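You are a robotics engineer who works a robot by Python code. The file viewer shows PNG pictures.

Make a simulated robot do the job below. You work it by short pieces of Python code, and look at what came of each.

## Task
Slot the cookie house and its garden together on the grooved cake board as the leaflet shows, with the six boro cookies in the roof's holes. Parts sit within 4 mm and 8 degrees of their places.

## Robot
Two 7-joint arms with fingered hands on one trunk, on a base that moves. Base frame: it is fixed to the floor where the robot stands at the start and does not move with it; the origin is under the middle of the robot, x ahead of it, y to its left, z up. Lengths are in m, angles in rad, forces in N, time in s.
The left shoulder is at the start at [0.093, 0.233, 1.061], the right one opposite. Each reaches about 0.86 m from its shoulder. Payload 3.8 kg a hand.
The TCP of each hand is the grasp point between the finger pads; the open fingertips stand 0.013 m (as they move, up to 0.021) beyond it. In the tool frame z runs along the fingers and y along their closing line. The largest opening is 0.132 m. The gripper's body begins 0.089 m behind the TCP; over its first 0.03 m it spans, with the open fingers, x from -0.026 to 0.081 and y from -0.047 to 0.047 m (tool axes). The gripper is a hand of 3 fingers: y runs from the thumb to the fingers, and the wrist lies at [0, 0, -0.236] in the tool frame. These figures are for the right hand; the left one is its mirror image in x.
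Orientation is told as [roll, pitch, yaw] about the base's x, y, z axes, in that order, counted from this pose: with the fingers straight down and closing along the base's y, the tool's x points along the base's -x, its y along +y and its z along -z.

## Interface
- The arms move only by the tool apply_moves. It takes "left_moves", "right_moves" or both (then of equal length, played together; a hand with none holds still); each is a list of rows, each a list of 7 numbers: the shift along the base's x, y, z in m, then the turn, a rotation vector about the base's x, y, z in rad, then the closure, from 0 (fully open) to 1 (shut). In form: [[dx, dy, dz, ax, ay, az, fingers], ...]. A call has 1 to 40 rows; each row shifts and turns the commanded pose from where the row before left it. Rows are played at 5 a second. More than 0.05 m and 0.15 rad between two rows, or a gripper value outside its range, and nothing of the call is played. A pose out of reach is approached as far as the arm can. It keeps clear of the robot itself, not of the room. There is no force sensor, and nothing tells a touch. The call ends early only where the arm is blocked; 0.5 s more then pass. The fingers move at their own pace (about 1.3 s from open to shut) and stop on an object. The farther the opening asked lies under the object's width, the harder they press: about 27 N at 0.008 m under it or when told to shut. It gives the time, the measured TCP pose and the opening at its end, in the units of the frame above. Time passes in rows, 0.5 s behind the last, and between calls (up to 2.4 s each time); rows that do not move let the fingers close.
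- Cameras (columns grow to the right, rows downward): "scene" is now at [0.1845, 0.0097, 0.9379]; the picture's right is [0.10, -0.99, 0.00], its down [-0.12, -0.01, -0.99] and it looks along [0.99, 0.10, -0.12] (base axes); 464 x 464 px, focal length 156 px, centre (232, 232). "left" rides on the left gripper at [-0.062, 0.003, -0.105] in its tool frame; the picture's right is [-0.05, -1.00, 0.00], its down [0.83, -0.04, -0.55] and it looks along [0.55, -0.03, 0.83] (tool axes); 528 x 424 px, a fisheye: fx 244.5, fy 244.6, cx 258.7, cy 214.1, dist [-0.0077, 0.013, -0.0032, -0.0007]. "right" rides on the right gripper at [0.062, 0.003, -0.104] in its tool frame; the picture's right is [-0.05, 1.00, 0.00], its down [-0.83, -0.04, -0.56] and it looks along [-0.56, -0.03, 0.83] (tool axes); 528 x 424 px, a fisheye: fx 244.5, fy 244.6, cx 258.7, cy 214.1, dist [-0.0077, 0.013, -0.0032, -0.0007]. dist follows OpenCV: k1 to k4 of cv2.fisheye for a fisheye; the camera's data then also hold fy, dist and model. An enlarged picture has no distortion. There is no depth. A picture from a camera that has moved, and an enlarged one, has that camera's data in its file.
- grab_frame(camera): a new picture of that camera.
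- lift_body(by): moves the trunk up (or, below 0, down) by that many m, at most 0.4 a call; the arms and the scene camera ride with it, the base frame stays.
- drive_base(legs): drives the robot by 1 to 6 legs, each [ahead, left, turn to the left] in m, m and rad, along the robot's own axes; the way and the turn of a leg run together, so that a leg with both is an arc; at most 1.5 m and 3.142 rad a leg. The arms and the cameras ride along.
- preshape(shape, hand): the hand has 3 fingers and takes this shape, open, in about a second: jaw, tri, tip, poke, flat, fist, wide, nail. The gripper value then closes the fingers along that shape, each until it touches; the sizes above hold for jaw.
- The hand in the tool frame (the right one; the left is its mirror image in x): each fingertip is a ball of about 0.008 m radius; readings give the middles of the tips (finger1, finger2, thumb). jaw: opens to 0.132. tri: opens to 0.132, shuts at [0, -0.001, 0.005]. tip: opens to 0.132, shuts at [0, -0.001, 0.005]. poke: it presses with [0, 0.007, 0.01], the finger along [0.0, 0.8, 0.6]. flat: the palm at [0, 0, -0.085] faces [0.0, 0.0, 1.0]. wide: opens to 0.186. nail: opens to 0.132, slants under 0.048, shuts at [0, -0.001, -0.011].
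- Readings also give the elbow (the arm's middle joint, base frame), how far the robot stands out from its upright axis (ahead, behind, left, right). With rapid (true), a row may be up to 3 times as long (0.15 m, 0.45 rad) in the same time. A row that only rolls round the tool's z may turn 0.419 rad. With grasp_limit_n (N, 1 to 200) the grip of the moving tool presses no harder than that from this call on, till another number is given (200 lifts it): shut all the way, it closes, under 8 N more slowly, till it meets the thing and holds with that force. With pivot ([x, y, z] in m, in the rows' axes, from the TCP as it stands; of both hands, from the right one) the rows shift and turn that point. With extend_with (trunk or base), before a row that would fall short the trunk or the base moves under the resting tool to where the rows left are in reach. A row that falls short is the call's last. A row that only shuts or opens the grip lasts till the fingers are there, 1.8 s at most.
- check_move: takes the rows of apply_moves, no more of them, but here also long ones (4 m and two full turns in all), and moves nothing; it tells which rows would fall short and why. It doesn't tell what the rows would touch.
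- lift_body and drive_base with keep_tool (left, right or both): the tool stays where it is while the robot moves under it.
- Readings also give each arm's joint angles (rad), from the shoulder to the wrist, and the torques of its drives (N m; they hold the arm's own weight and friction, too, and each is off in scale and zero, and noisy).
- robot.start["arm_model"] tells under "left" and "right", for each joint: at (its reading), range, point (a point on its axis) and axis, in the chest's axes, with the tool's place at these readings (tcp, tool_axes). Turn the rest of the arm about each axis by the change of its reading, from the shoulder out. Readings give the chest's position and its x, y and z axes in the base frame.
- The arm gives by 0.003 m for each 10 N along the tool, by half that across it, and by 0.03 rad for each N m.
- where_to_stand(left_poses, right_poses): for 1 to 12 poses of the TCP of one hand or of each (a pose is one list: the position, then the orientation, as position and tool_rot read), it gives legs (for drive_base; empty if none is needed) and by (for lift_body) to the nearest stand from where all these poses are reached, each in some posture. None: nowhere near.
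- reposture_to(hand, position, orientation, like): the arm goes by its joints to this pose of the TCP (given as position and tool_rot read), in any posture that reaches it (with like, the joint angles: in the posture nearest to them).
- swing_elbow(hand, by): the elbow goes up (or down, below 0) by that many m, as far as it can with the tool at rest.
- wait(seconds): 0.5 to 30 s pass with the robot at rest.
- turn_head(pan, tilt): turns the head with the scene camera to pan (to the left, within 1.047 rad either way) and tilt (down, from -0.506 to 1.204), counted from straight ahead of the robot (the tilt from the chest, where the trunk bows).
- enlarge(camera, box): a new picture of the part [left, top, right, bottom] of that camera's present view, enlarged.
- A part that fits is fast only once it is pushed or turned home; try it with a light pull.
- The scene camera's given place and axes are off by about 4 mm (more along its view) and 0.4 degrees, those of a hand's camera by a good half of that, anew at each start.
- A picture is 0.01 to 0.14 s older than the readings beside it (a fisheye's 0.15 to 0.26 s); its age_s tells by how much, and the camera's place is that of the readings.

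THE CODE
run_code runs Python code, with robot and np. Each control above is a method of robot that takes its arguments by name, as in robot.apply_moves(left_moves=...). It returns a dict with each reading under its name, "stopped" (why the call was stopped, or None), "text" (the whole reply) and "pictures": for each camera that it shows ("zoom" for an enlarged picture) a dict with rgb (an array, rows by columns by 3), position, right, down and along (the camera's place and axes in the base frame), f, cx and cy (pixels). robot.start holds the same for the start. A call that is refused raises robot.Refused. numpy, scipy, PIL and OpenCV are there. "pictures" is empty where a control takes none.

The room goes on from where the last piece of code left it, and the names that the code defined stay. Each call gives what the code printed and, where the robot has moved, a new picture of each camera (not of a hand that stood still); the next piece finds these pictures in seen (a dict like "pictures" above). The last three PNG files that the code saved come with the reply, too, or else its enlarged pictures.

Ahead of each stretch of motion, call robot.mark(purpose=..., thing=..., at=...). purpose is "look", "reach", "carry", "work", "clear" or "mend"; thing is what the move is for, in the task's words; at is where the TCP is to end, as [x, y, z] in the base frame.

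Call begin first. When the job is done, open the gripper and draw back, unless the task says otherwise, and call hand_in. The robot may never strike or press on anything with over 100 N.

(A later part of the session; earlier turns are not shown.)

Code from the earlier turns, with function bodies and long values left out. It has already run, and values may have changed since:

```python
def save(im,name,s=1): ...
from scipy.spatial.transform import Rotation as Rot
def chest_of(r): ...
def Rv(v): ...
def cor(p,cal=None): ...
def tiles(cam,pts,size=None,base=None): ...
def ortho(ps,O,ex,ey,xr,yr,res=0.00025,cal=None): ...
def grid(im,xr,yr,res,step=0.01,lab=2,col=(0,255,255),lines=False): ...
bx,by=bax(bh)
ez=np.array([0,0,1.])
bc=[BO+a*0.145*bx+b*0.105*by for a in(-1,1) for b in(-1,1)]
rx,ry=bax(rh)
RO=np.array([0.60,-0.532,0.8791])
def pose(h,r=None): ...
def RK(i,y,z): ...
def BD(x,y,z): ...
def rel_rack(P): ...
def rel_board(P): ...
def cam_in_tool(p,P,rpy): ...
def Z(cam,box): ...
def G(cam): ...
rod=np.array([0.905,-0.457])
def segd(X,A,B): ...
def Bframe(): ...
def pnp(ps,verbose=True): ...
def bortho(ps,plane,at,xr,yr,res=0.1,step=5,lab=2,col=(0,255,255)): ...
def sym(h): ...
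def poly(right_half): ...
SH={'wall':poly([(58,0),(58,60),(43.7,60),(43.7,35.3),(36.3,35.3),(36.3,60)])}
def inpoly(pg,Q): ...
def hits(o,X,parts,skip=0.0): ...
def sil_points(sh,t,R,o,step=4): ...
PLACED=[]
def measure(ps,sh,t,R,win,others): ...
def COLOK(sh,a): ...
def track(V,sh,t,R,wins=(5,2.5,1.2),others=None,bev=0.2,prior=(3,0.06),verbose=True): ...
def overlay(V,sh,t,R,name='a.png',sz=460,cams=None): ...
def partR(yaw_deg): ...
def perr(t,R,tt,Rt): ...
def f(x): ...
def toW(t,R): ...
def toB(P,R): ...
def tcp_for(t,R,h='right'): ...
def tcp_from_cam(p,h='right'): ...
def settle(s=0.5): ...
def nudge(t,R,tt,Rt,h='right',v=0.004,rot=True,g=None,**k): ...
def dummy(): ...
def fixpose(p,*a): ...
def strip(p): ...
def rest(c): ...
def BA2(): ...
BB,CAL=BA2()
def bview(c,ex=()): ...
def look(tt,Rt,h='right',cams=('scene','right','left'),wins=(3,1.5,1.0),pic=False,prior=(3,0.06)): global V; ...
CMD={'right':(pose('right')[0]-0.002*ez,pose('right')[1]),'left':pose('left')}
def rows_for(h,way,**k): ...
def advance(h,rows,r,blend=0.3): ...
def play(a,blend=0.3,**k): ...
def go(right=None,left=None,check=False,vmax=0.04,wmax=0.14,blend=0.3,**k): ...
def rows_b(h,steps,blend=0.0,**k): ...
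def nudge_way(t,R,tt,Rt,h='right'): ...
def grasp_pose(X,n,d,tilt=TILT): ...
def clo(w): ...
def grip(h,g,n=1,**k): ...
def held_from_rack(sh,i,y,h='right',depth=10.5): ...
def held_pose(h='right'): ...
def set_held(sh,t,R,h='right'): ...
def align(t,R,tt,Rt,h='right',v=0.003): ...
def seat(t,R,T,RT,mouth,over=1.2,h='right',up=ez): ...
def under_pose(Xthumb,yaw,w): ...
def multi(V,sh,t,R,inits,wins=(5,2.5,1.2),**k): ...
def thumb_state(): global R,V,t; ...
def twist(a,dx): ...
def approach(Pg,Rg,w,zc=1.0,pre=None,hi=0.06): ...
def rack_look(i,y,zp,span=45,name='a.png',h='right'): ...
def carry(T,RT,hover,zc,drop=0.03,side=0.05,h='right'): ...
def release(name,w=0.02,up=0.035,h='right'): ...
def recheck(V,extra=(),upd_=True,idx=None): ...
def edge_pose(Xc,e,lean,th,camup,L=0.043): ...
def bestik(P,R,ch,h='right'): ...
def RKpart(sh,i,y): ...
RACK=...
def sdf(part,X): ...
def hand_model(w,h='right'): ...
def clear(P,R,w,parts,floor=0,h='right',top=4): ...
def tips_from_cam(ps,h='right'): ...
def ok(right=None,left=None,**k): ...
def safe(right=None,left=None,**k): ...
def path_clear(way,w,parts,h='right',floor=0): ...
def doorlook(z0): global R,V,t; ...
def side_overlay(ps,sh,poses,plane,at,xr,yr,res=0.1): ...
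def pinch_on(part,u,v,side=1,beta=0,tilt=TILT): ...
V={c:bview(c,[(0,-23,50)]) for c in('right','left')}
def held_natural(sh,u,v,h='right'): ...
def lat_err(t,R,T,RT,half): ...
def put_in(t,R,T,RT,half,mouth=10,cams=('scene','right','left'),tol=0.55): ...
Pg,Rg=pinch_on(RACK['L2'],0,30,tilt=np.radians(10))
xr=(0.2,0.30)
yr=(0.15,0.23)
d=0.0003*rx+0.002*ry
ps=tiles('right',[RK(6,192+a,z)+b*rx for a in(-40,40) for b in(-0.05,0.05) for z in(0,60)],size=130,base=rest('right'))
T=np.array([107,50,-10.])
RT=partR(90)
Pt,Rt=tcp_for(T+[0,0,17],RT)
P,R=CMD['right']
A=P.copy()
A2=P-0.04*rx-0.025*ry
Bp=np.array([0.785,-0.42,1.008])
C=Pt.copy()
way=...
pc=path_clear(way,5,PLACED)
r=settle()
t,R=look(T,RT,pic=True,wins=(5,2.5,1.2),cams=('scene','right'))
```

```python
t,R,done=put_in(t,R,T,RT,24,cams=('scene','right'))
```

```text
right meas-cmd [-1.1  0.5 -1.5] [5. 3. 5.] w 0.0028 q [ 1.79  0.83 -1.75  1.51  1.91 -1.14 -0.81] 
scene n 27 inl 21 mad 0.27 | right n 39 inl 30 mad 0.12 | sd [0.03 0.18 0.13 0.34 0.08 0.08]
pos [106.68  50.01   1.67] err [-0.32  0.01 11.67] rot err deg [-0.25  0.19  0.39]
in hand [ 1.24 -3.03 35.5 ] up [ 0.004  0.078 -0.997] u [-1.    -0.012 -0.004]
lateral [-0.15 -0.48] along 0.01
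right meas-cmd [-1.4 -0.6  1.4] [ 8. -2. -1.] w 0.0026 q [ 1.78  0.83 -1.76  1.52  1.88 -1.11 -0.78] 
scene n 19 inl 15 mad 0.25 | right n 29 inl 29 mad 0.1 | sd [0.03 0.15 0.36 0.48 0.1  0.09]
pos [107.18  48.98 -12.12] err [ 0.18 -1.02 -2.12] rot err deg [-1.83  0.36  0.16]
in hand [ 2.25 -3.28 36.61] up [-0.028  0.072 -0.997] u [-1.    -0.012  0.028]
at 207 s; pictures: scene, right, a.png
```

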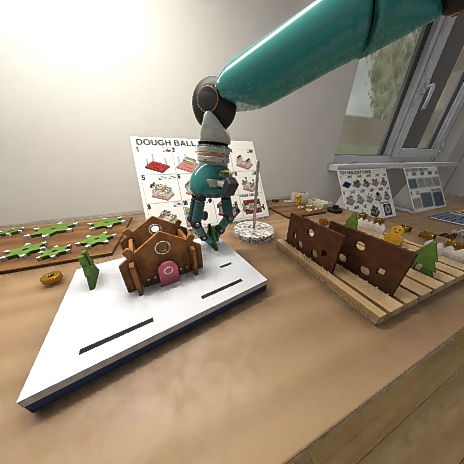

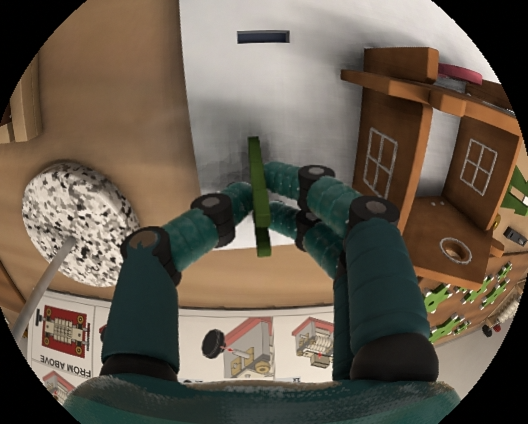

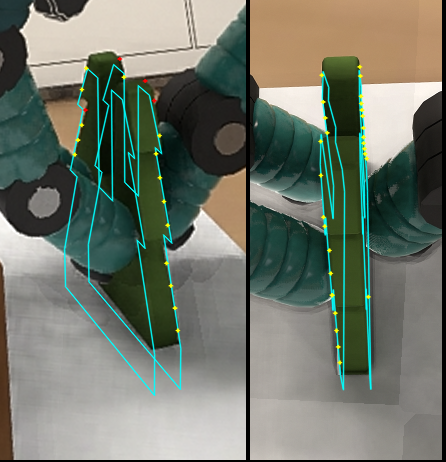

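```python
PLACED.append(('treeL',T.copy(),RT))
release('second lower tree half',w=0.016,up=0.055)
Pg,Rg=pinch_on(RACK['U1'],0,47)
P,R=CMD['right']
robot.mark(purpose='reach',thing='first upper tree half',at=list(Pg))
A=P-0.03*by; A[2]=1.0; Bp=Pg-0.05*rx+0.02*ry; Bp[2]=1.0; C=Pg+0.06*ez
way=[(A,None,clo(0.016),0.03),(Bp,Rg,None,0.048),(C,None,None,0.03),(Pg+0.03*ez,None,None,0.016)]
pc=path_clear(way,16,PLACED+list(RACK.values())); print(pc); assert pc[0][1]>2.5
r=safe(way); r=settle(); ps=rack_look(4,36.8,62,span=35); print([np.round(rel_rack(x),1) for x in tips_from_cam(ps)])
```

```text
right meas-cmd [-0.8 -1.4 -0.7] [ 7. -0.  1.] w 0.016 q [ 1.78  0.83 -1.76  1.52  1.88 -1.11 -0.78] 
right meas-cmd [0.7 0.2 0.4] [ 8. -2.  1.] w 0.016 q [ 1.86  0.87 -1.73  1.53  1.95 -1.2  -0.8 ] 
[('treeU9:td', 4.5), ('treeL6:td', 26.2), ('roof7:td', 30.6), ('roof8:td', 30.6)]
13 every row is in reach
right meas-cmd [-0.8  1.8 -1.5] [ 2. -2.  1.] w 0.016 q [ 1.72  2.07 -1.87  2.19  1.76 -1.18 -1.17] 
tcp cam [172.8  35.2  70.2] read [170.4  36.4  70. ] want [172.5  36.8  41.1]
[array([156.2,  23.2,  66.6]), array([156.1,  47.2,  66.6]), array([189.3,  35.2,  64.8])]
at 213 s; pictures: scene, right, a.png
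```

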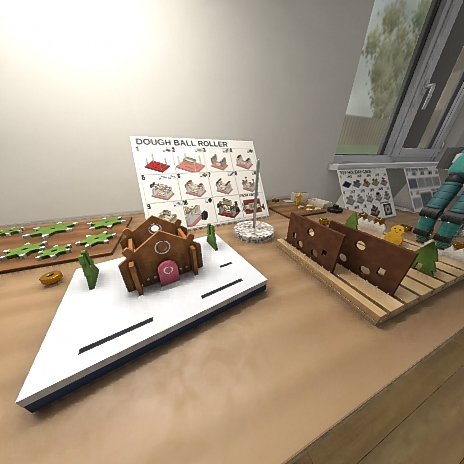

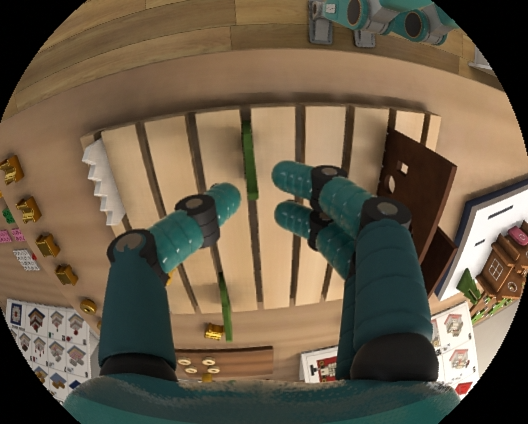

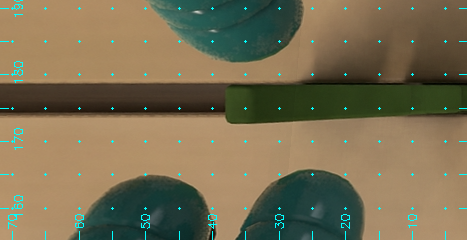

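```python
P,R=CMD['right']; d=0.0011*rx+0.001*ry
r=go(right=[(P+d-0.010*ez,None,None,0.01),(P+d-0.029*ez,None,None,0.01)]); r=grip('right',1.0,grasp_limit_n=8); print(r['right_fingertips'],rel_rack(pose('right')[0]))
held_natural('treeU',0,47); del RACK['U1']
T=np.array([-106.9,49.3,0.]); RT=partR(180)
robot.mark(purpose='carry',thing='first upper tree half',at=list(tcp_for(T+[0,0,14],RT)[0]))
Pt,Rt=tcp_for(T+[0,0,57],RT); P,R=CMD['right']; A=P.copy(); A[2]=0.99; A2=P-0.04*rx+0.01*ry; A2[2]=1.028; Bp=Pt+0.05*bx; Bp[2]=1.04; C=Pt.copy(); C[2]=1.022
way=[(P+0.016*ez,None,None,0.008),(A,None,None,0.03),(A2,None,None,0.035),(Bp,Rt,None,0.048),(C,None,None,0.028),(Pt+0.01*ez,None,None,0.018),(Pt,None,None,0.005)]
pc=path_clear(way,5,PLACED); print(pc); assert pc[0][1]>3
r=safe(way); r=settle(); t,R=look(T,RT,pic=True,wins=(5,2.5,1.2)); recheck(V,[('treeU',t,R)],idx=[5])
```

```text
right meas-cmd [ 0.1 -0.7 -1.1] [ 2. -3. -0.] w 0.016 q [ 1.67  2.03 -1.92  2.17  1.72 -1.08 -1.16] 
right meas-cmd [-0.1 -0.7 -0.7] [ 2. -3. -0.] w 0.0011 q [ 1.67  2.03 -1.92  2.17  1.72 -1.09 -1.16] 
[[0.0119, 0.0097, 0.0052], [-0.0125, 0.0095, 0.006], [0.0008, -0.0089, 0.0046]] [173.8419  37.4196  40.6   ]
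[('floor:td', 26.0), ('treeL5:td', 43.6), ('gable3:f2d', 55.1), ('gable3:f1d', 56.6)]
25 every row is in reach
right meas-cmd [ 0.1  0.  -1.7] [-6. -2. -5.] w 0.0012 q [ 1.93  0.26 -1.54  1.05  1.95 -1.48 -2.15] 
scene n 38 inl 26 mad 0.2 | right n 47 inl 37 mad 0.1 | left n 33 inl 21 mad 0.54 | sd [0.09 0.02 0.06 0.06 0.17 0.11]
pos [-104.71   44.8    55.64] err [ 2.19 -4.5  55.64] rot err deg [-0.24 -0.74  0.23]
in hand [ 2.15 -0.47 52.06] up [-0.012  0.076 -0.997] u [-1.     0.004  0.012]
treeL [-106.69   49.62  -10.36] drot [ 0.71 -0.18  0.46] up [-0.001 -0.009  1.   ] inl 45
at 221 s; pictures: scene, right, a.png
```

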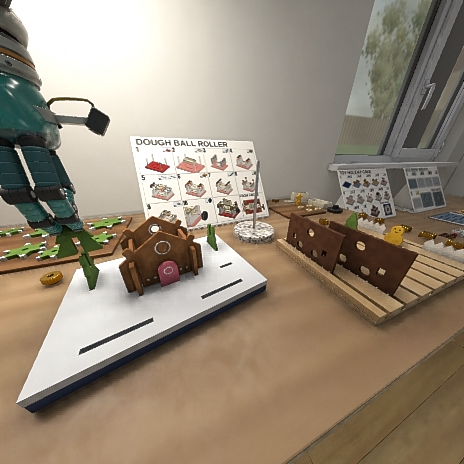

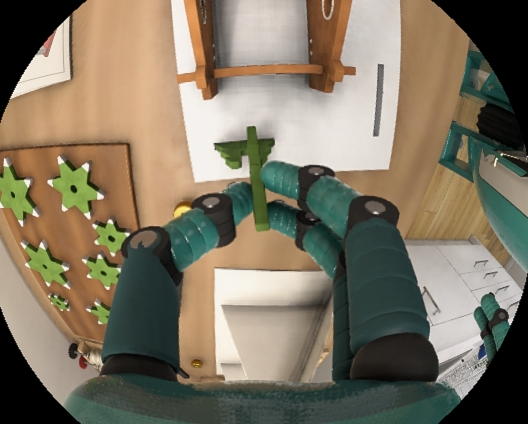

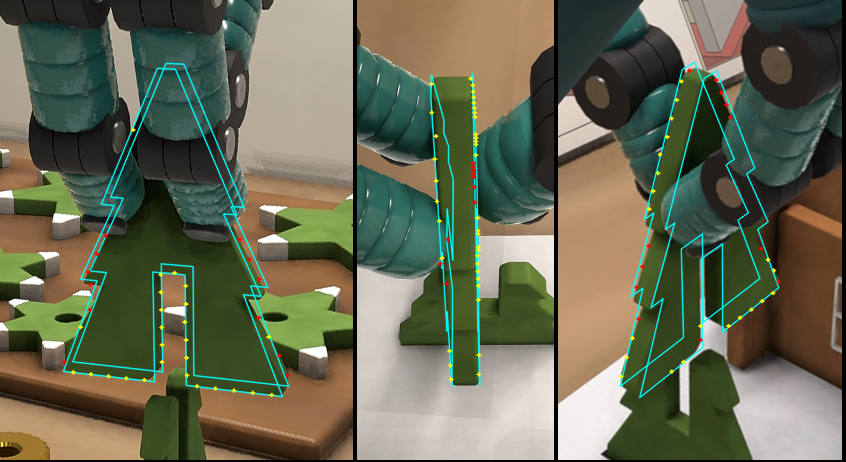

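```python
SH['treeU']=poly([(3.75,26.3),(3.75,0),(25.6,0),(16.6,23),(20.6,23),(12.2,41),(15.3,41),(2,71.3)])
t,R=track(V,'treeU',t,R,(1.5,1.0)); set_held('treeU',t,R)
T=np.array([-106.75,49.3,0.]); RT=partR(180.5)
align(t,R,T+[0,0,53],RT,v=0.002); t,R=look(T,RT)
```

```text
scene n 39 inl 26 mad 0.2 | right n 46 inl 39 mad 0.09 | left n 32 inl 20 mad 0.38 | sd [0.07 0.02 0.05 0.06 0.14 0.11]
in hand [ 2.17 -0.46 52.05] up [-0.013  0.076 -0.997] u [-1.     0.003  0.014]
right meas-cmd [ 0.3 -0.3  0. ] [-4. -3.  1.] w 0.0012 q [ 1.94  0.26 -1.56  1.03  1.97 -1.46 -2.18] 
scene n 38 inl 27 mad 0.19 | right n 47 inl 40 mad 0.12 | left n 30 inl 17 mad 0.54 | sd [0.06 0.02 0.06 0.06 0.13 0.12]
pos [-106.49   49.89   53.24] err [ 0.26  0.59 53.24] rot err deg [ 0.06 -0.08  0.14]
in hand [ 2.42 -1.03 51.77] up [-0.015  0.077 -0.997] u [-1.     0.005  0.015]
at 223 s; pictures: scene, right, a.png
```

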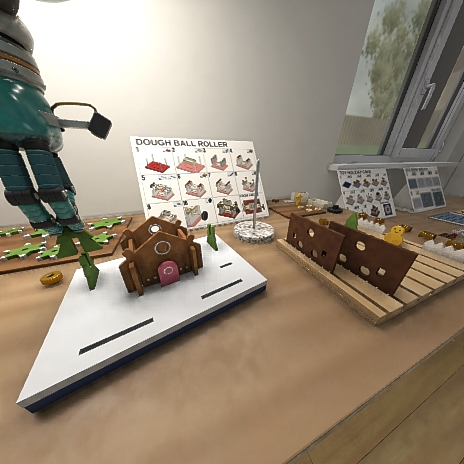

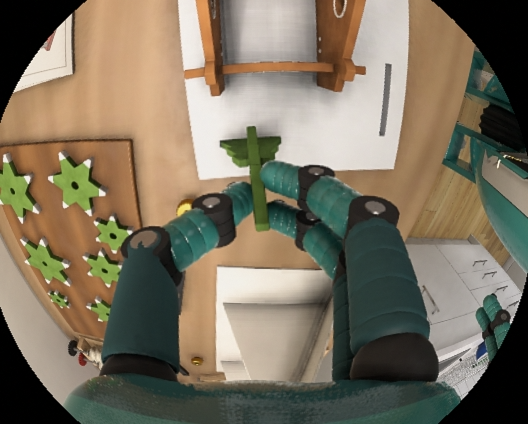

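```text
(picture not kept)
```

```python
P1,R1=nudge_way(t,R,T+[0,0,51.5],RT); P2,_=nudge_way(t,R,T+[0,0,28],RT)
go(right=[(P1,R1,None,0.003),(P2,None,None,0.005)],blend=0); settle(); t,R=look(T,RT)
```

```text
right meas-cmd [0.  0.2 1.8] [-6. -5.  3.] w 0.0012 q [ 1.89  0.24 -1.57  1.03  1.94 -1.43 -2.17] 
scene n 28 inl 16 mad 0.47 | right n 46 inl 34 mad 0.13 | left n 26 inl 16 mad 0.37 | sd [0.12 0.03 0.07 0.06 0.18 0.12]
pos [-107.2    49.29   28.23] err [-0.45 -0.01 28.23] rot err deg [0.04 0.12 0.2 ]
in hand [ 1.97 -1.   51.54] up [-0.013  0.078 -0.997] u [-1.     0.009  0.013]
at 225 s; pictures: scene, right, a.png
```

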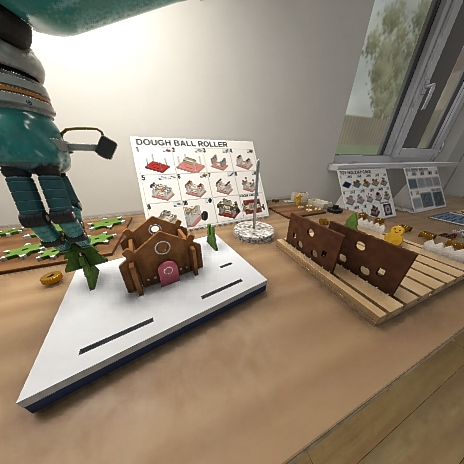

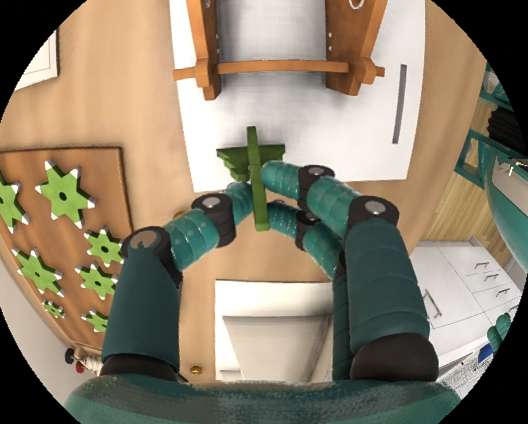

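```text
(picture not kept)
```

```python
P1,R1=nudge_way(t,R,T+[0,0,23],RT); P2,_=nudge_way(t,R,T+[0,0,13.8],RT)
go(right=[(P1,R1,None,0.002),(P2,None,None,0.0032)],blend=0); settle(); t,R=look(T,RT)
assert t[2]<16
robot.mark(purpose='clear',thing='first upper tree half',at=list(CMD['right'][0]+0.03*ez))
r=grip('right',clo(0.013)); r=settle()
V={c:bview(c,[(-135,50,75),(-80,50,75)]) for c in('scene','right','left')}
t,R=multi(V,'treeU',T,RT,[((0,0,z),(0,0,0)) for z in (0,4,8,12)],wins=(2.5,1.2),prior=(2,0.04)); perr(t,R,T,RT); overlay(V,'treeU',t,R)
```

```text
right meas-cmd [-0.3  0.2  1.9] [-1. -4. -2.] w 0.0018 q [ 1.87  0.23 -1.57  1.03  1.92 -1.41 -2.16] 
scene n 20 inl 12 mad 0.29 | right n 37 inl 34 mad 0.14 | left n 31 inl 21 mad 0.51 | sd [0.14 0.03 0.07 0.08 0.17 0.13]
pos [-109.08   49.35   16.83] err [-2.33  0.05 16.83] rot err deg [-0.28  2.28 -1.12]
in hand [-0.4  -0.82 48.55] up [ 0.027  0.073 -0.997] u [-1.    -0.008 -0.028]
Traceback (most recent call last):
  File "code118", line 3, in <module>
    assert t[2]<16
           ^^^^^^^
AssertionError
at 227 s; pictures: scene, right, a.png
```

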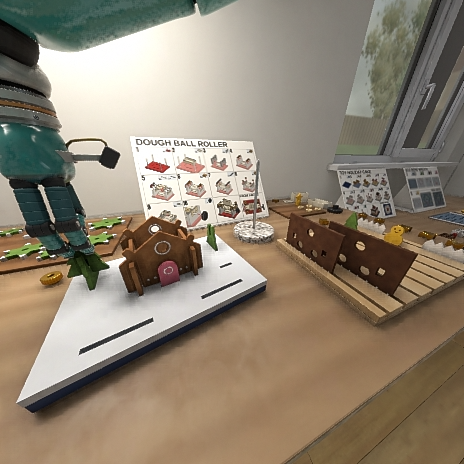

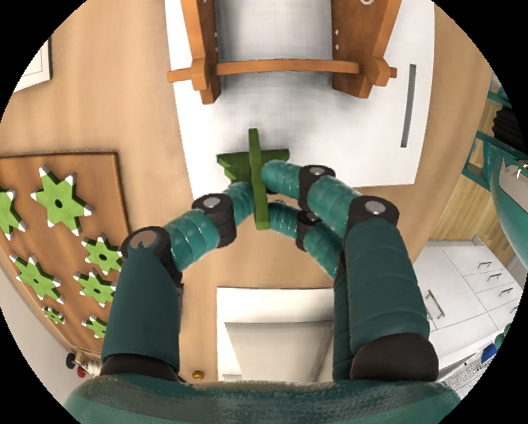

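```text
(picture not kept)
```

```python
overlay(V,'treeU',t,R,name='b.png'); t2,R2=track(V,'treeU',T+[0,0,14],RT,(1.5,1.0),prior=(1.5,0.02)); perr(t2,R2,T,RT); recheck(V,[('treeU',t,R)],idx=[5],upd_=False)
save(np.hstack([side_overlay(V['scene'],'treeU',[(t2,R2)],'y',46,(-140,-75),(-5,90),0.16),side_overlay(V['left'],'treeU',[(t2,R2)],'x',-110,(15,85),(-5,90),0.16)]),'a.png')
```

```text
scene n 20 inl 13 mad 0.5 | right n 43 inl 37 mad 0.15 | left n 24 inl 22 mad 0.22 | sd [0.11 0.03 0.1  0.08 0.19 0.14]
pos [-107.76   49.41   16.25] err [-1.01  0.11 16.25] rot err deg [-0.23  0.91 -1.07]
treeL [-108.36   48.91  -11.25] drot [-0.51 -1.43  2.98] up [-0.026 -0.001  1.   ] inl 25
at 227 s; pictures: b.png, a.png
```

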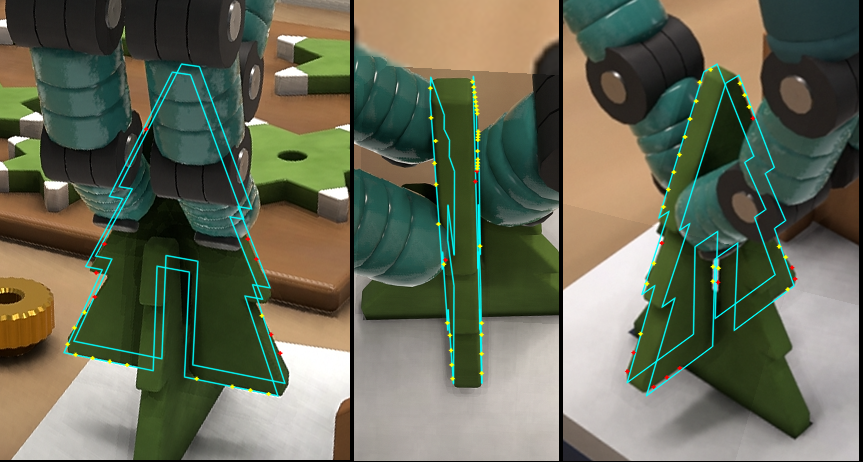

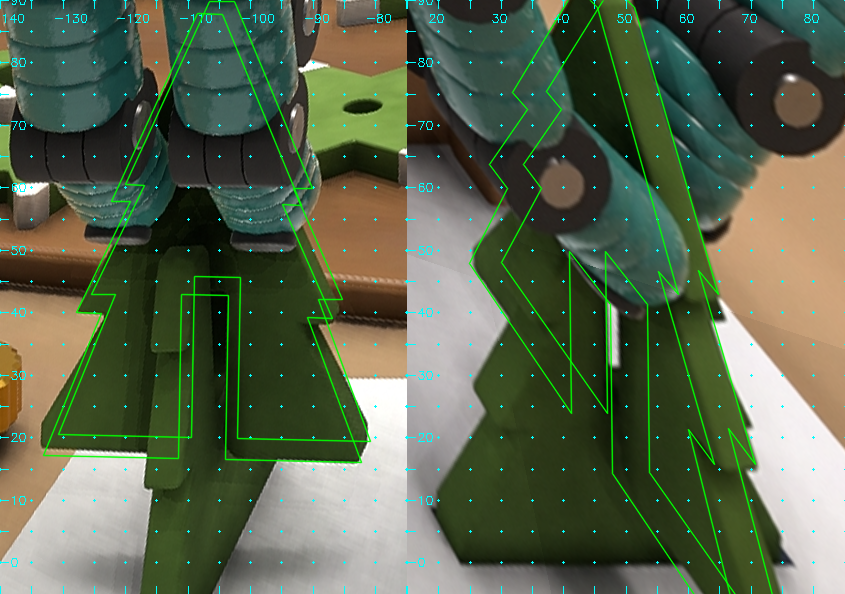

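```python
robot.mark(purpose='clear',thing='first upper tree half',at=list(CMD['right'][0]+0.03*ez))
r=grip('right',clo(0.013)); r=settle()
V={c:bview(c,[(-135,50,85),(-80,50,85)]) for c in('scene','right','left')}
t,R=multi(V,'treeU',T,RT,[((0,0,z),(0,0,0)) for z in (0,4,8,12,16)],wins=(2.5,1.2),prior=(2,0.04)); perr(t,R,T,RT); overlay(V,'treeU',t,R)
```

```text
right meas-cmd [-0.  -0.1  1.3] [-2. -3. -2.] w 0.0116 q [ 1.87  0.23 -1.58  1.03  1.92 -1.41 -2.16] 
scene n 20 inl 12 mad 0.53 | right n 34 inl 33 mad 0.06 | left n 23 inl 19 mad 0.34 | sd [0.1  0.03 0.15 0.08 0.25 0.13]
pos [-106.46   50.33   -0.12] err [ 0.29  1.03 -0.12] rot err deg [ 0.05 -0.9  -0.21]
at 228 s; pictures: scene, right, a.png
```

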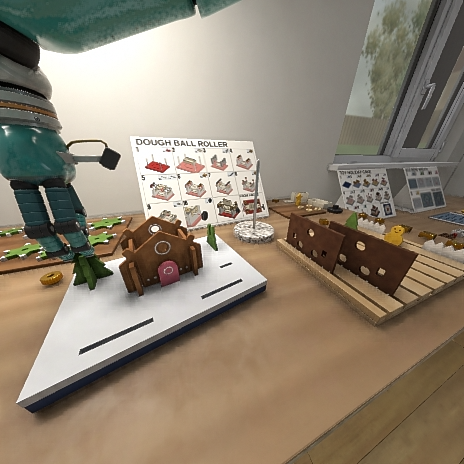

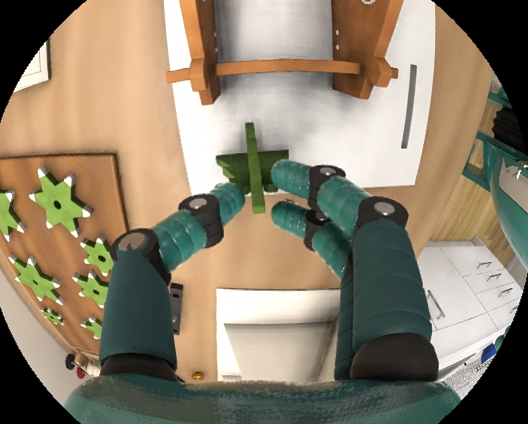

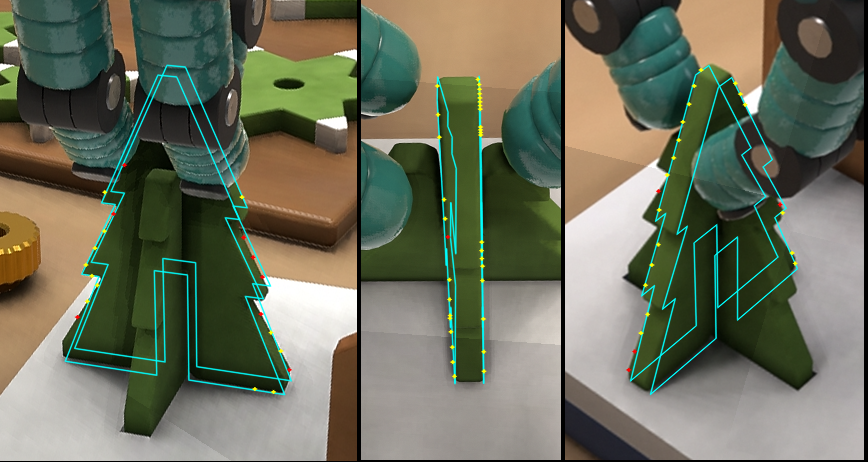

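```python
PLACED.append(('treeU',t.copy(),R.copy()))
Pg,Rg=pinch_on(RACK['U2'],0,48.5)
P,R=CMD['right']
r=go(right=[(P+0.008*ez,None,clo(0.016),0.008),(P+0.03*ez,None,None,0.022)])
P,R=CMD['right']
robot.mark(purpose='reach',thing='second upper tree half',at=list(Pg))
A=P+0.03*bx; A[2]=1.008; A2=np.array([0.79,-0.45,1.008]); Bp=Pg-0.05*rx; Bp[2]=1.0; C=Pg+0.06*ez
Rmid=Rv(Rot.from_matrix(Rg@R.T).as_rotvec()*0.55)@R
way=[(A,None,clo(0.016),0.03),(A2,Rmid,None,0.048),(Bp,Rg,None,0.048),(C,None,None,0.03),(Pg+0.03*ez,None,None,0.016)]
pc=path_clear(way,16,PLACED+list(RACK.values())); print(pc); assert pc[0][1]>2.5
r=safe(way); r=settle(); ps=rack_look(5,192,62,span=35); print([np.round(rel_rack(x),1) for x in tips_from_cam(ps)])
```

```text
right meas-cmd [0.6 0.3 0.6] [-2. -3. -2.] w 0.0152 q [ 1.92  0.25 -1.57  1.02  1.96 -1.45 -2.17] 
[('treeU10:td', 5.3), ('treeU7:td', 22.0), ('gable2:td', 27.1), ('treeU7:f2d', 28.5)]
19 every row is in reach
right meas-cmd [ 1.1 -2.3  0. ] [-0.  2. -1.] w 0.0153 q [ 1.63  1.61 -1.8   1.51  1.96 -1.23 -1.41] 
tcp cam [212.9 193.7  72.5] read [213.7 192.9  72.8] want [211.5 192.   42.6]
[array([196.6, 181.7,  68.9]), array([196.6, 205.7,  68.8]), array([229. , 193.7,  67.2])]
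at 234 s; pictures: scene, right, a.png
```

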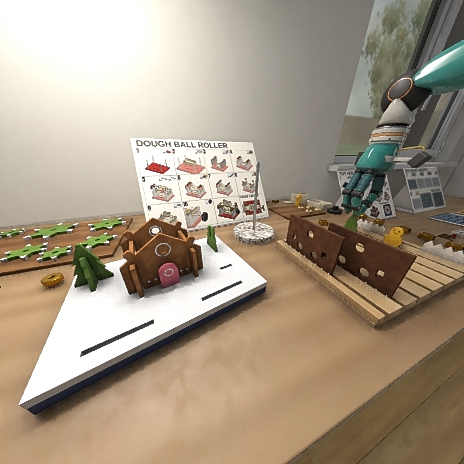

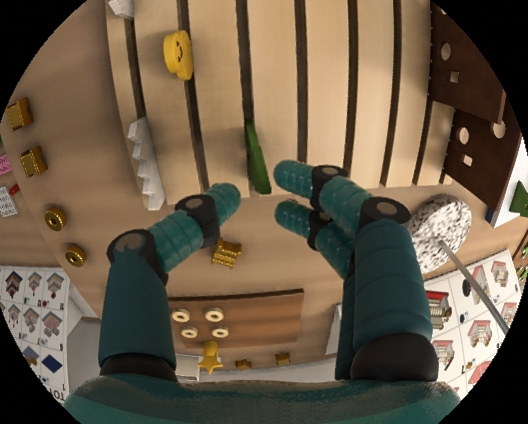

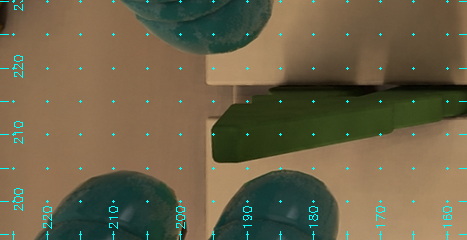

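```python
P,R=CMD['right']; d=-0.0022*rx-0.0004*ry
r=go(right=[(P+d-0.004*ez,None,None,0.004),(P+d-0.030*ez,None,None,0.009)]); r=grip('right',1.0,grasp_limit_n=8); print(r['right_fingertips'],rel_rack(pose('right')[0]))
held_natural('treeU',0,48.5); del RACK['U2']
T=np.array([107.1,49.6,0.]); RT=partR(180)
robot.mark(purpose='carry',thing='second upper tree half',at=list(tcp_for(T+[0,0,14],RT)[0]))
Pt,Rt=tcp_for(T+[0,0,57],RT); P,R=CMD['right']; A=P.copy(); A[2]=0.99; A2=P-0.04*rx-0.03*ry; A2[2]=1.028; Bp=np.array([0.765,-0.46,1.028]); C=Pt-0.02*by+0.01*bx; C[2]=1.02
Rmid=Rv(Rot.from_matrix(Rt@R.T).as_rotvec()*0.6)@R
way=[(P+0.016*ez,None,None,0.008),(A,None,None,0.03),(A2,None,None,0.035),(Bp,Rmid,None,0.048),(C,Rt,None,0.035),(Pt+0.01*ez,None,None,0.018),(Pt,None,None,0.005)]
def rod_clear(way,w=10,h='right'):
    P,R=CMD[h]; nm,X,rad=hand_model(w,h); best=9
    for rw in rows_for(h,way):
        P=P+np.array(rw[:3]); R=Rv(rw[3:6])@R; W=P+X@R.T/1000
        best=min(best,(np.hypot(np.linalg.norm(W[:,:2]-rod,axis=1),np.maximum(W[:,2]-1.07,0))-rad/1000).min())
    return round(best*1000)
pc=path_clear(way,5,PLACED); print(pc,rod_clear(way)); assert pc[0][1]>3 and rod_clear(way)>20
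r=safe(way); r=settle(); t,R=look(T,RT,pic=True,wins=(5,2.5,1.2),cams=('scene','right')); recheck(V,[('treeU',t,R)],idx=[6])
```

```text
right meas-cmd [0.4 1.2 0.1] [-0.  2. -1.] w 0.0153 q [ 1.62  1.58 -1.86  1.52  1.97 -1.14 -1.41] 
right meas-cmd [0.5 0.6 0.4] [-0.  1. -1.] w 0.0019 q [ 1.62  1.58 -1.86  1.52  1.97 -1.14 -1.41] 
[[0.0121, 0.0082, 0.0063], [-0.0117, 0.0078, 0.005], [-0.0001, -0.0105, 0.0047]] [209.1411 192.5379  43.    ]
[('floor:td', 27.3), ('treeL6:td', 45.2), ('gable2:f2d', 58.2), ('wall0:f2d', 65.2)] 75
24 every row is in reach
right meas-cmd [ 0.  -0.1 -1.3] [ 1. -3.  1.] w 0.0014 q [ 1.84  0.81 -1.61  1.44  1.92 -1.44 -2.34] 
scene n 39 inl 20 mad 0.42 | right n 37 inl 28 mad 0.24 | sd [0.1  0.04 0.06 0.09 0.19 0.2 ]
pos [105.31  48.52  56.1 ] err [-1.79 -1.08 56.1 ] rot err deg [2.07 0.93 0.79]
in hand [-1.8  -3.97 52.94] up [ 0.016  0.115 -0.993] u [-1.     0.015 -0.015]
treeL [107.17  49.32 -10.33] drot [-0.13  0.05 -0.84] up [0.001 0.002 1.   ] inl 31
at 242 s; pictures: scene, right, a.png
```

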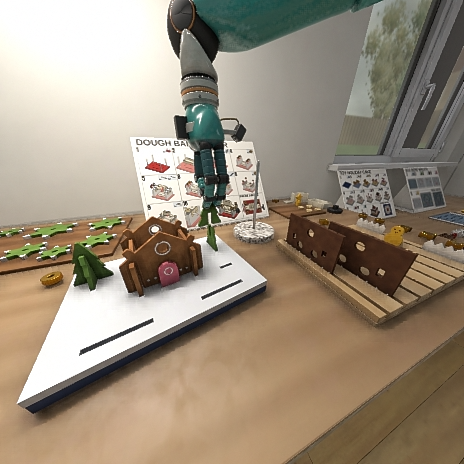

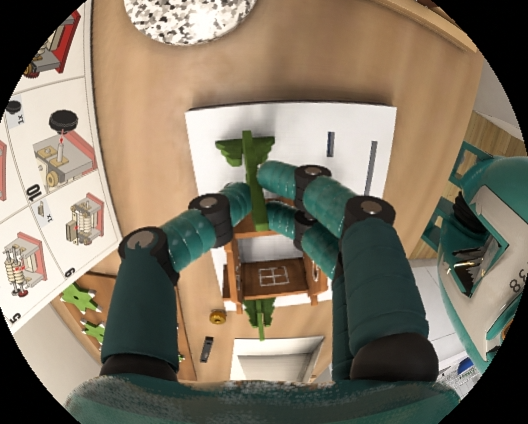

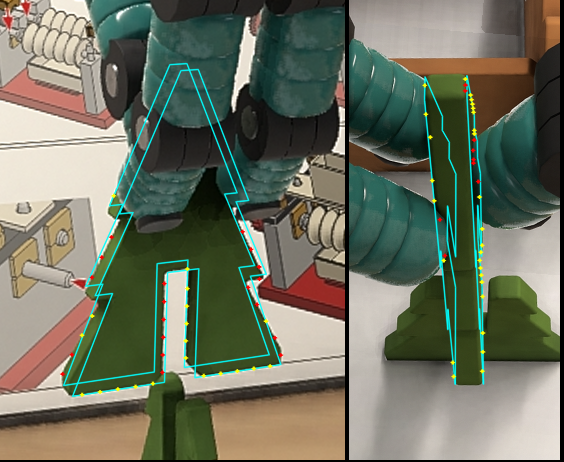

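```python
Pp,Rp=toW(t,R); sgn=-1 if (cor(V['scene'][0])['position']-Pp)@Rp[:,2]<0 else 1
xr=(-0.03,0.03); yr=(-0.012,0.05)
save(grid(ortho(V['scene'],Pp+sgn*0.003*Rp[:,2],Rp[:,0],Rp[:,1],xr,yr,0.00009),xr,yr,0.00009,step=0.005),'a.png')
```

```text
at 242 s; pictures: a.png
```

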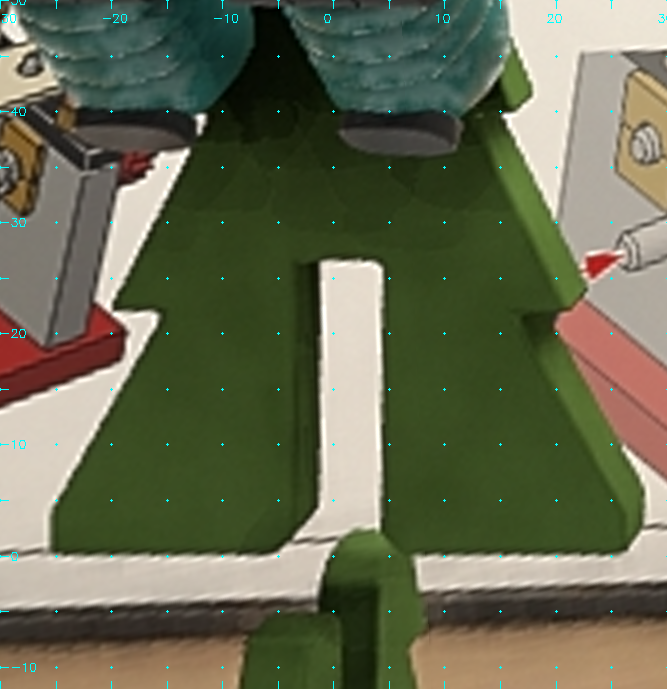

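```python
SH['treeU']=poly([(3.8,26.4),(3.8,0),(26,0),(26,4),(16.25,22),(20.5,22),(11.4,39.7),(15.3,39.7),(1.8,71.3)])
SH['treeL']=poly([(26,0),(26,14),(16.25,32),(20.5,32),(11.4,49.7),(15.3,49.7),(10,61.4),(3.8,61.4),(3.8,35.7)])
t,R=track(V,'treeU',t,R,(1.5,1.0)); set_held('treeU',t,R); recheck(V,[('treeU',t,R)],idx=[6])
T=np.array([PLACED[6][1][0]+35*PLACED[6][2][0,1],PLACED[6][1][1],0.]); RT=partR(180); perr(t,R,T,RT)
align(t,R,T+[0,0,53],RT,v=0.002); t,R=look(T,RT,cams=('scene','right'))
```

```text
scene n 42 inl 36 mad 0.22 | right n 35 inl 27 mad 0.16 | sd [0.09 0.04 0.05 0.09 0.18 0.18]
in hand [-2.13 -4.01 52.96] up [ 0.017  0.117 -0.993] u [-1.     0.015 -0.015]
treeL [107.59  50.05 -10.08] drot [ 0.8  -0.65  0.04] up [-0.01  -0.012  1.   ] inl 39
pos [104.99  48.56  56.08] err [-2.24 -1.49 56.08] rot err deg [2.15 0.96 0.78]
right meas-cmd [-1.6  0.7  0.5] [ 3. -4.  3.] w 0.0014 q [ 1.84  0.78 -1.61  1.38  1.94 -1.47 -2.36] 
scene n 41 inl 33 mad 0.19 | right n 40 inl 29 mad 0.37 | sd [0.08 0.04 0.06 0.09 0.18 0.17]
pos [107.02  49.88  53.45] err [-0.21 -0.17 53.45] rot err deg [0.25 0.19 0.32]
in hand [-2.33 -3.79 52.53] up [ 0.021  0.121 -0.992] u [-1.     0.021 -0.018]
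at 243 s; pictures: scene, right, a.png
```

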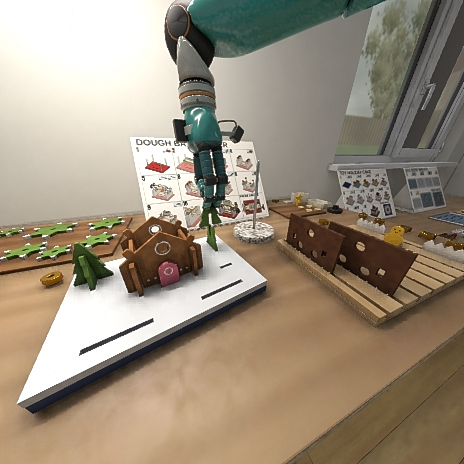

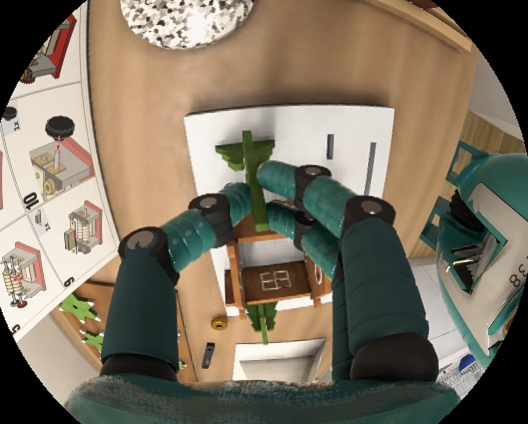

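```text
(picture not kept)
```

```python
T[1]=49.8
P2,R1=nudge_way(t,R,T+[0,0,28],RT)
go(right=[(P2,R1,None,0.005)],blend=0); settle(); t,R=look(T,RT,cams=('scene','right'))
assert abs(t[0]-T[0])<1.5 and abs(t[1]-T[1])<1.5 and t[2]<30
P1,R1=nudge_way(t,R,T+[0,0,23],RT); P2,_=nudge_way(t,R,T+[0,0,14],RT)
go(right=[(P1,R1,None,0.002),(P2,None,None,0.0032)],blend=0); settle(); t,R=look(T,RT,cams=('scene','right'),pic=True)
```

```text
right meas-cmd [-1.9  0.9  0.4] [0. 1. 1.] w 0.0014 q [ 1.79  0.75 -1.62  1.36  1.91 -1.45 -2.35] 
scene n 29 inl 25 mad 0.19 | right n 38 inl 29 mad 0.19 | sd [0.1  0.04 0.07 0.09 0.19 0.16]
pos [106.75  49.31  27.69] err [-0.47 -0.49 27.69] rot err deg [-0.53  0.11 -0.1 ]
in hand [-2.8  -3.33 52.89] up [ 0.022  0.112 -0.993] u [-1.     0.019 -0.02 ]
right meas-cmd [0.7 1.  1.1] [-1.  2. -4.] w 0.0016 q [ 1.8   0.75 -1.65  1.38  1.91 -1.41 -2.35] 
scene n 26 inl 20 mad 0.18 | right n 34 inl 27 mad 0.08 | sd [0.11 0.04 0.07 0.09 0.2  0.17]
pos [107.33  50.68  14.93] err [ 0.11  0.88 14.93] rot err deg [ 0.65 -0.39 -0.4 ]
in hand [-2.69 -4.1  51.87] up [ 0.016  0.123 -0.992] u [-1.     0.012 -0.014]
at 247 s; pictures: scene, right, a.png
```

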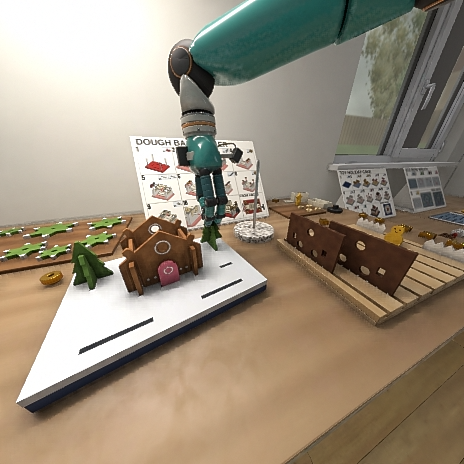

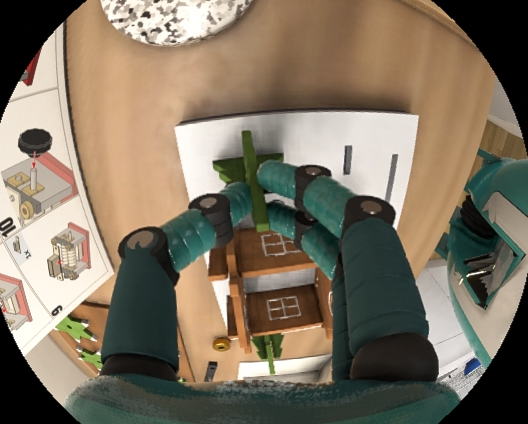

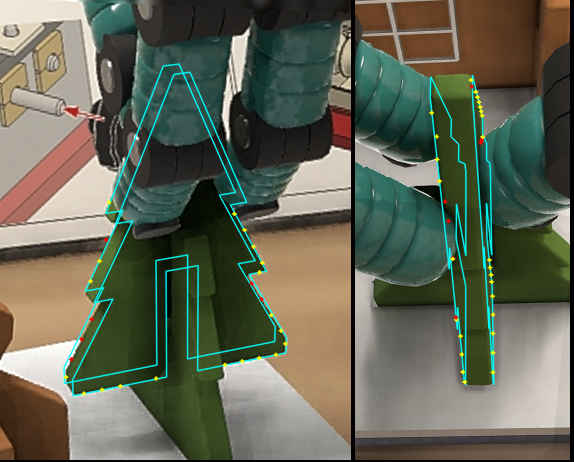

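```python
robot.mark(purpose='clear',thing='second upper tree half',at=list(CMD['right'][0]+0.03*ez))
r=grip('right',clo(0.015)); r=settle()
V={c:bview(c,[(135,50,85),(80,50,85)]) for c in('scene','right','left')}
t,R=multi({c:V[c] for c in('scene','right')},'treeU',T,RT,[((0,0,z),(0,0,0)) for z in (0,4,8,12)],wins=(2.5,1.2),prior=(2,0.04)); perr(t,R,T,RT)
PLACED.append(('treeU',t.copy(),R.copy())); recheck(V,idx=[2,3]); dummy()
AL=np.radians(32.2)
def roofT(sd,s0=0.8):
    dn=np.array([sd*np.cos(AL),0,-np.sin(AL)]); n=np.array([sd*np.sin(AL),0,np.cos(AL)])
    t_=np.array([-0.3,30.1,85.85])+dn*(s0+86.5)+3*n; u=np.array([0,1.,0]); return t_,np.stack([u,-dn,np.cross(u,-dn)],1),n,dn
TLr,RLr,nL,dL=roofT(-1); TRr,RRr,nR,dR=roofT(1); print(RLr[:,2],RRr[:,2])
for tl in (4.6,0,-4):
    P,Rh=pinch_on(('roof',TLr,RLr),-10,76,1,0,np.radians(tl)); print('left ridge',tl,clear(P,Rh,5,PLACED),clear(P,Rh,14,PLACED)[:2],[np.round(q,2) for q,m in bestik(P,Rh,chest_of(r))])
for be in (-90,-75,-60,-100):
  for v in (56,62,68):
    P,Rh=pinch_on(('roof',TRr,RRr),-55,v,-1,np.radians(be)); print('right end',be,v,clear(P,Rh,5,PLACED+[('roof',TLr,RLr)],top=3),clear(P,Rh,12,PLACED+[('roof',TLr,RLr)])[:2])
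```

```text
right meas-cmd [-1.1 -0.   1.1] [-1.  2. -4.] w 0.0159 q [ 1.8   0.75 -1.65  1.38  1.91 -1.41 -2.35] 
scene n 32 inl 26 mad 0.18 | right n 37 inl 35 mad 0.09 | sd [0.07 0.04 0.07 0.1  0.17 0.18]
pos [107.42  49.34   0.54] err [ 0.2  -0.46  0.54] rot err deg [-0.28  0.34 -0.2 ]
gable [ 0.43 70.46  0.86] drot [ 0.13 -0.23  0.01] up [-0.006  0.001  1.   ] inl 105
gable [  0.83 -11.07   0.69] drot [-2.98  0.11  0.82] up [0.002 0.052 0.999] inl 127
[ 0.5329  0.     -0.8462] [ 0.5329 -0.      0.8462]
left ridge 4.6 [('wall0:tp', 3.8), ('gable3:f1d', 12.0), ('treeU8:body', 25.6), ('gable2:f2d', 30.6)] [('wall0:tp', 2.1), ('gable3:tp', 13.6)] [array([ 0.87,  0.67, -0.55,  1.6 ,  1.87, -1.23, -1.02]), array([ 1.34,  0.98, -1.36,  1.62, -0.54,  0.77,  1.71])]
left ridge 0 [('wall0:tp', 8.8), ('gable3:f1d', 12.0), ('gable2:f2d', 30.6), ('wall1:td', 32.2)] [('wall0:tp', 7.1), ('gable3:tp', 13.5)] [array([ 0.93,  0.71, -0.62,  1.62,  1.85, -1.21, -0.96]), array([ 1.41,  0.99, -1.42,  1.64, -0.6 ,  0.76,  1.8 ])]
left ridge -4 [('gable3:f1d', 12.0), ('wall0:tp', 13.1), ('gable2:f2d', 30.6), ('wall1:td', 32.9)] [('wall0:tp', 11.5), ('gable3:tp', 14.2)] [array([ 0.99,  0.75, -0.69,  1.64,  1.84, -1.2 , -0.91])]
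right end -90 56 [('gable3:td', 4.9), ('floor:wrist', 8.4), ('wall0:td', 12.8)] [('gable3:td', 4.5), ('floor:wrist', 8.4)]
right end -90 62 [('gable3:td', 5.0), ('floor:wrist', 11.6), ('roof9:f1d', 13.0)] [('gable3:td', 4.6), ('door4:td', 11.3)]
right end -90 68 [('gable3:td', 5.2), ('roof9:f1d', 9.7), ('door4:tm', 14.8)] [('gable3:td', 4.7), ('door4:tm', 12.8)]
right end -75 56 [('gable3:td', 4.9), ('wall0:td', 12.6), ('door4:tm', 12.6)] [('gable3:td', 4.5), ('door4:tm', 10.6)]
right end -75 62 [('gable3:td', 5.1), ('roof9:f1d', 13.3), ('door4:tm', 14.0)] [('gable3:td', 4.6), ('door4:td', 11.9)]
right end -75 68 [('gable3:td', 5.2), ('roof9:f1d', 9.9), ('door4:tm', 15.7)] [('gable3:td', 4.8), ('roof9:f1d', 13.0)]
right end -60 56 [('gable3:td', 5.0), ('door4:tm', 12.3), ('wall0:td', 12.4)] [('gable3:td', 4.6), ('door4:tm', 10.3)]
right end -60 62 [('gable3:td', 5.1), ('door4:tm', 14.1), ('roof9:f1d', 14.1)] [('gable3:td', 4.7), ('door4:tm', 11.9)]
right end -60 68 [('gable3:td', 5.3), ('roof9:f1d', 10.5), ('door4:tm', 16.6)] [('gable3:td', 4.9), ('roof9:tm', 11.8)]
right end -100 56 [('floor:wrist', -13.7), ('gable3:td', 4.9), ('wall0:td', 12.4)] [('floor:wrist', -13.7), ('gable3:td', 4.5)]
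right end -100 62 [('floor:wrist', -10.5), ('gable3:td', 5.1), ('door4:tm', 12.7)] [('floor:wrist', -10.5), ('gable3:td', 4.6)]
right end -100 68 [('floor:wrist', -7.3), ('gable3:td', 5.2), ('roof9:f1d', 9.8)] [('floor:wrist', -7.3), ('gable3:td', 4.8)]
at 249 s; pictures: scene, right, a.png
```

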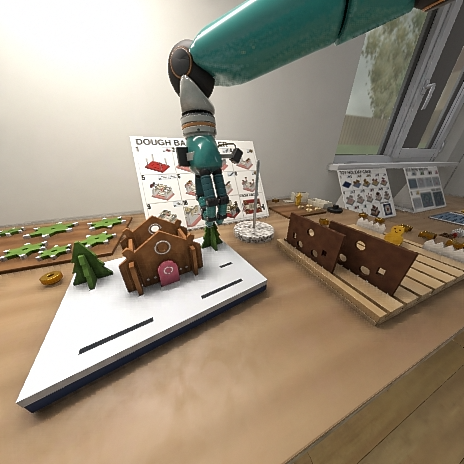

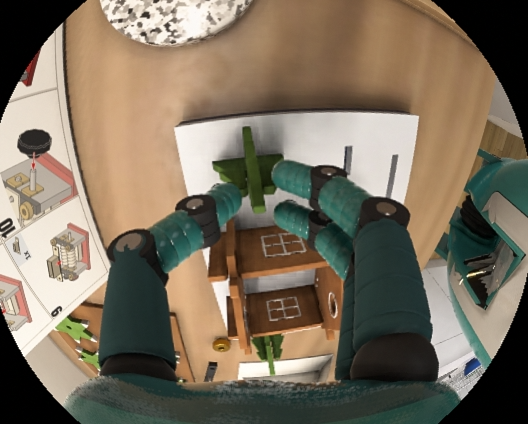

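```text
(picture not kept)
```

```python
P,R=CMD['right']
Pn,Rn=grasp_pose(BD(0,-7.5,74),-by,-ez)
robot.mark(purpose='work',thing='front gable, set upright',at=list(Pn))
A=P.copy(); A[2]=0.995; way=[(P+0.008*ez,None,None,0.008),(A,None,None,0.02),(Pn+0.032*ez,Rn,None,0.04),(Pn+0.012*ez,None,None,0.012),(Pn,None,None,0.006)]
pc=path_clear(way,16,PLACED); print(pc); assert pc[0][1]>1.5
r=safe(way); r=settle(); V={c:bview(c,[(0,-10,90)]) for c in('scene','right','left')}
recheck(V,idx=[3]); print([np.round(rel_board(x),1) for x in tips_from_cam(V['right'])])
save(bortho(V['right'],'z',74,(-25,25),(-30,15),0.1),'a.png')
```

```text
[('gable3:td', 3.0), ('treeU8:f2d', 5.1), ('treeL6:td', 8.0), ('treeU8:td', 8.4)]
11 every row is in reach
right meas-cmd [-0.9  0.9  1.1] [-3.  1.  1.] w 0.0158 q [ 1.87  0.64 -1.61  1.61  1.89 -1.33 -2.  ] 
gable [  0.88 -11.1    0.62] drot [ 0.35 -0.09 -0.24] up [0.001 0.046 0.999] inl 164
[array([ 11.8, -28.9,  75.3]), array([-12.2, -28.6,  75.2]), array([ 0.2,  4.2, 73.6])]
at 252 s; pictures: scene, right, a.png
```

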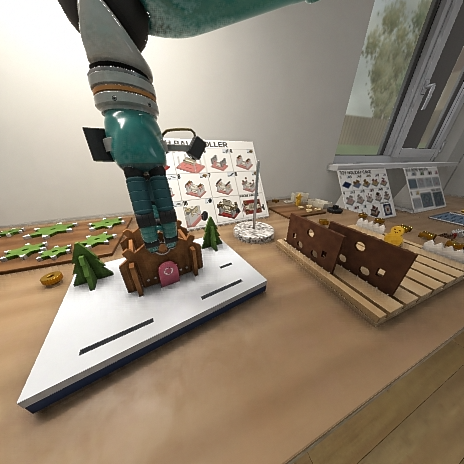

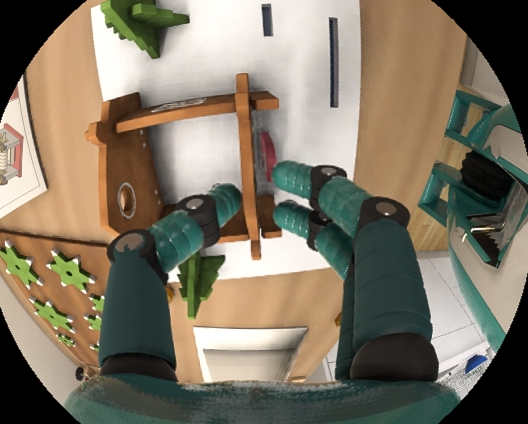

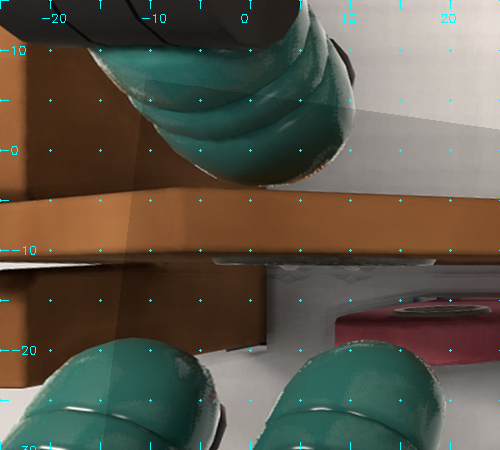

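```python
r=rows_b('right',[(0,-1.5,0),(0,-1,0),(0,-0.9,0)]); r=settle(); V={c:bview(c,[(0,-10,90)]) for c in('scene','right','left')}
recheck(V,idx=[3]); print([np.round(rel_board(x),1) for x in tips_from_cam(V['right'])])
for c in('scene','right','left'): q=pnp(tiles(c,bc))
def rebase():
    """board pose from the head camera, whose pose is exact"""
    global BB,bc,bx,by
    ps=tiles('scene',bc,base=rest('scene')); q=pnp(ps,False); a=cor(ps[0]); b=cor(q[0])
    Aa=np.stack([a['right'],a['down'],a['along']],1); Ab=np.stack([b['right'],b['down'],b['along']],1); D=Aa@Ab.T
    On=a['position']+D@(BB[:3]-b['position']); dh=Rot.from_matrix(D).as_rotvec()
    print('board moved',np.round(rel_board(On),2),np.round(dh*1000,1)); return On,dh
On,dh=rebase(); dummy()
```

```text
right meas-cmd [-0.5  0.6  0.3] [-2. -1.  1.] w 0.0157 q [ 1.87  0.65 -1.61  1.63  1.89 -1.32 -1.99] 
gable [  0.71 -10.26   0.46] drot [2.3  0.03 0.05] up [0.001 0.006 1.   ] inl 179
[array([ 12.7, -32. ,  74.4]), array([-11.3, -31.7,  74.4]), array([ 1.1,  1. , 72.7])]
scene pnp n 78 mad 0.014 corr [ 0.7  0.  -0.3 -0.1 -1.5 -0.7]
right pnp n 46 mad 0.031 corr [ 3.8 -0.6  0.5 -1.6 -1.2 -2.6]
left pnp n 75 mad 0.086 corr [-2.8 -0.6 -0.1 -1.   2.2 -0.6]
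board moved [-0.04  0.57 -0.06] [ 0.  -0.1 -1.7]
at 254 s; pictures: scene, a.png
```

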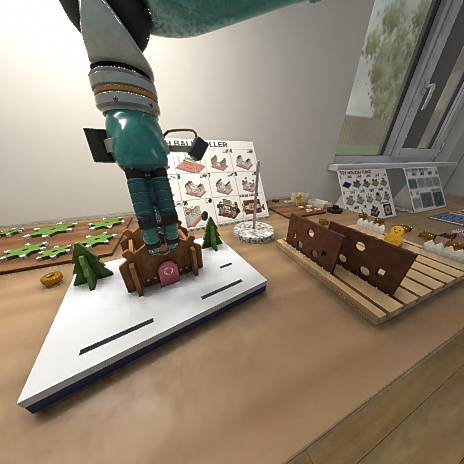

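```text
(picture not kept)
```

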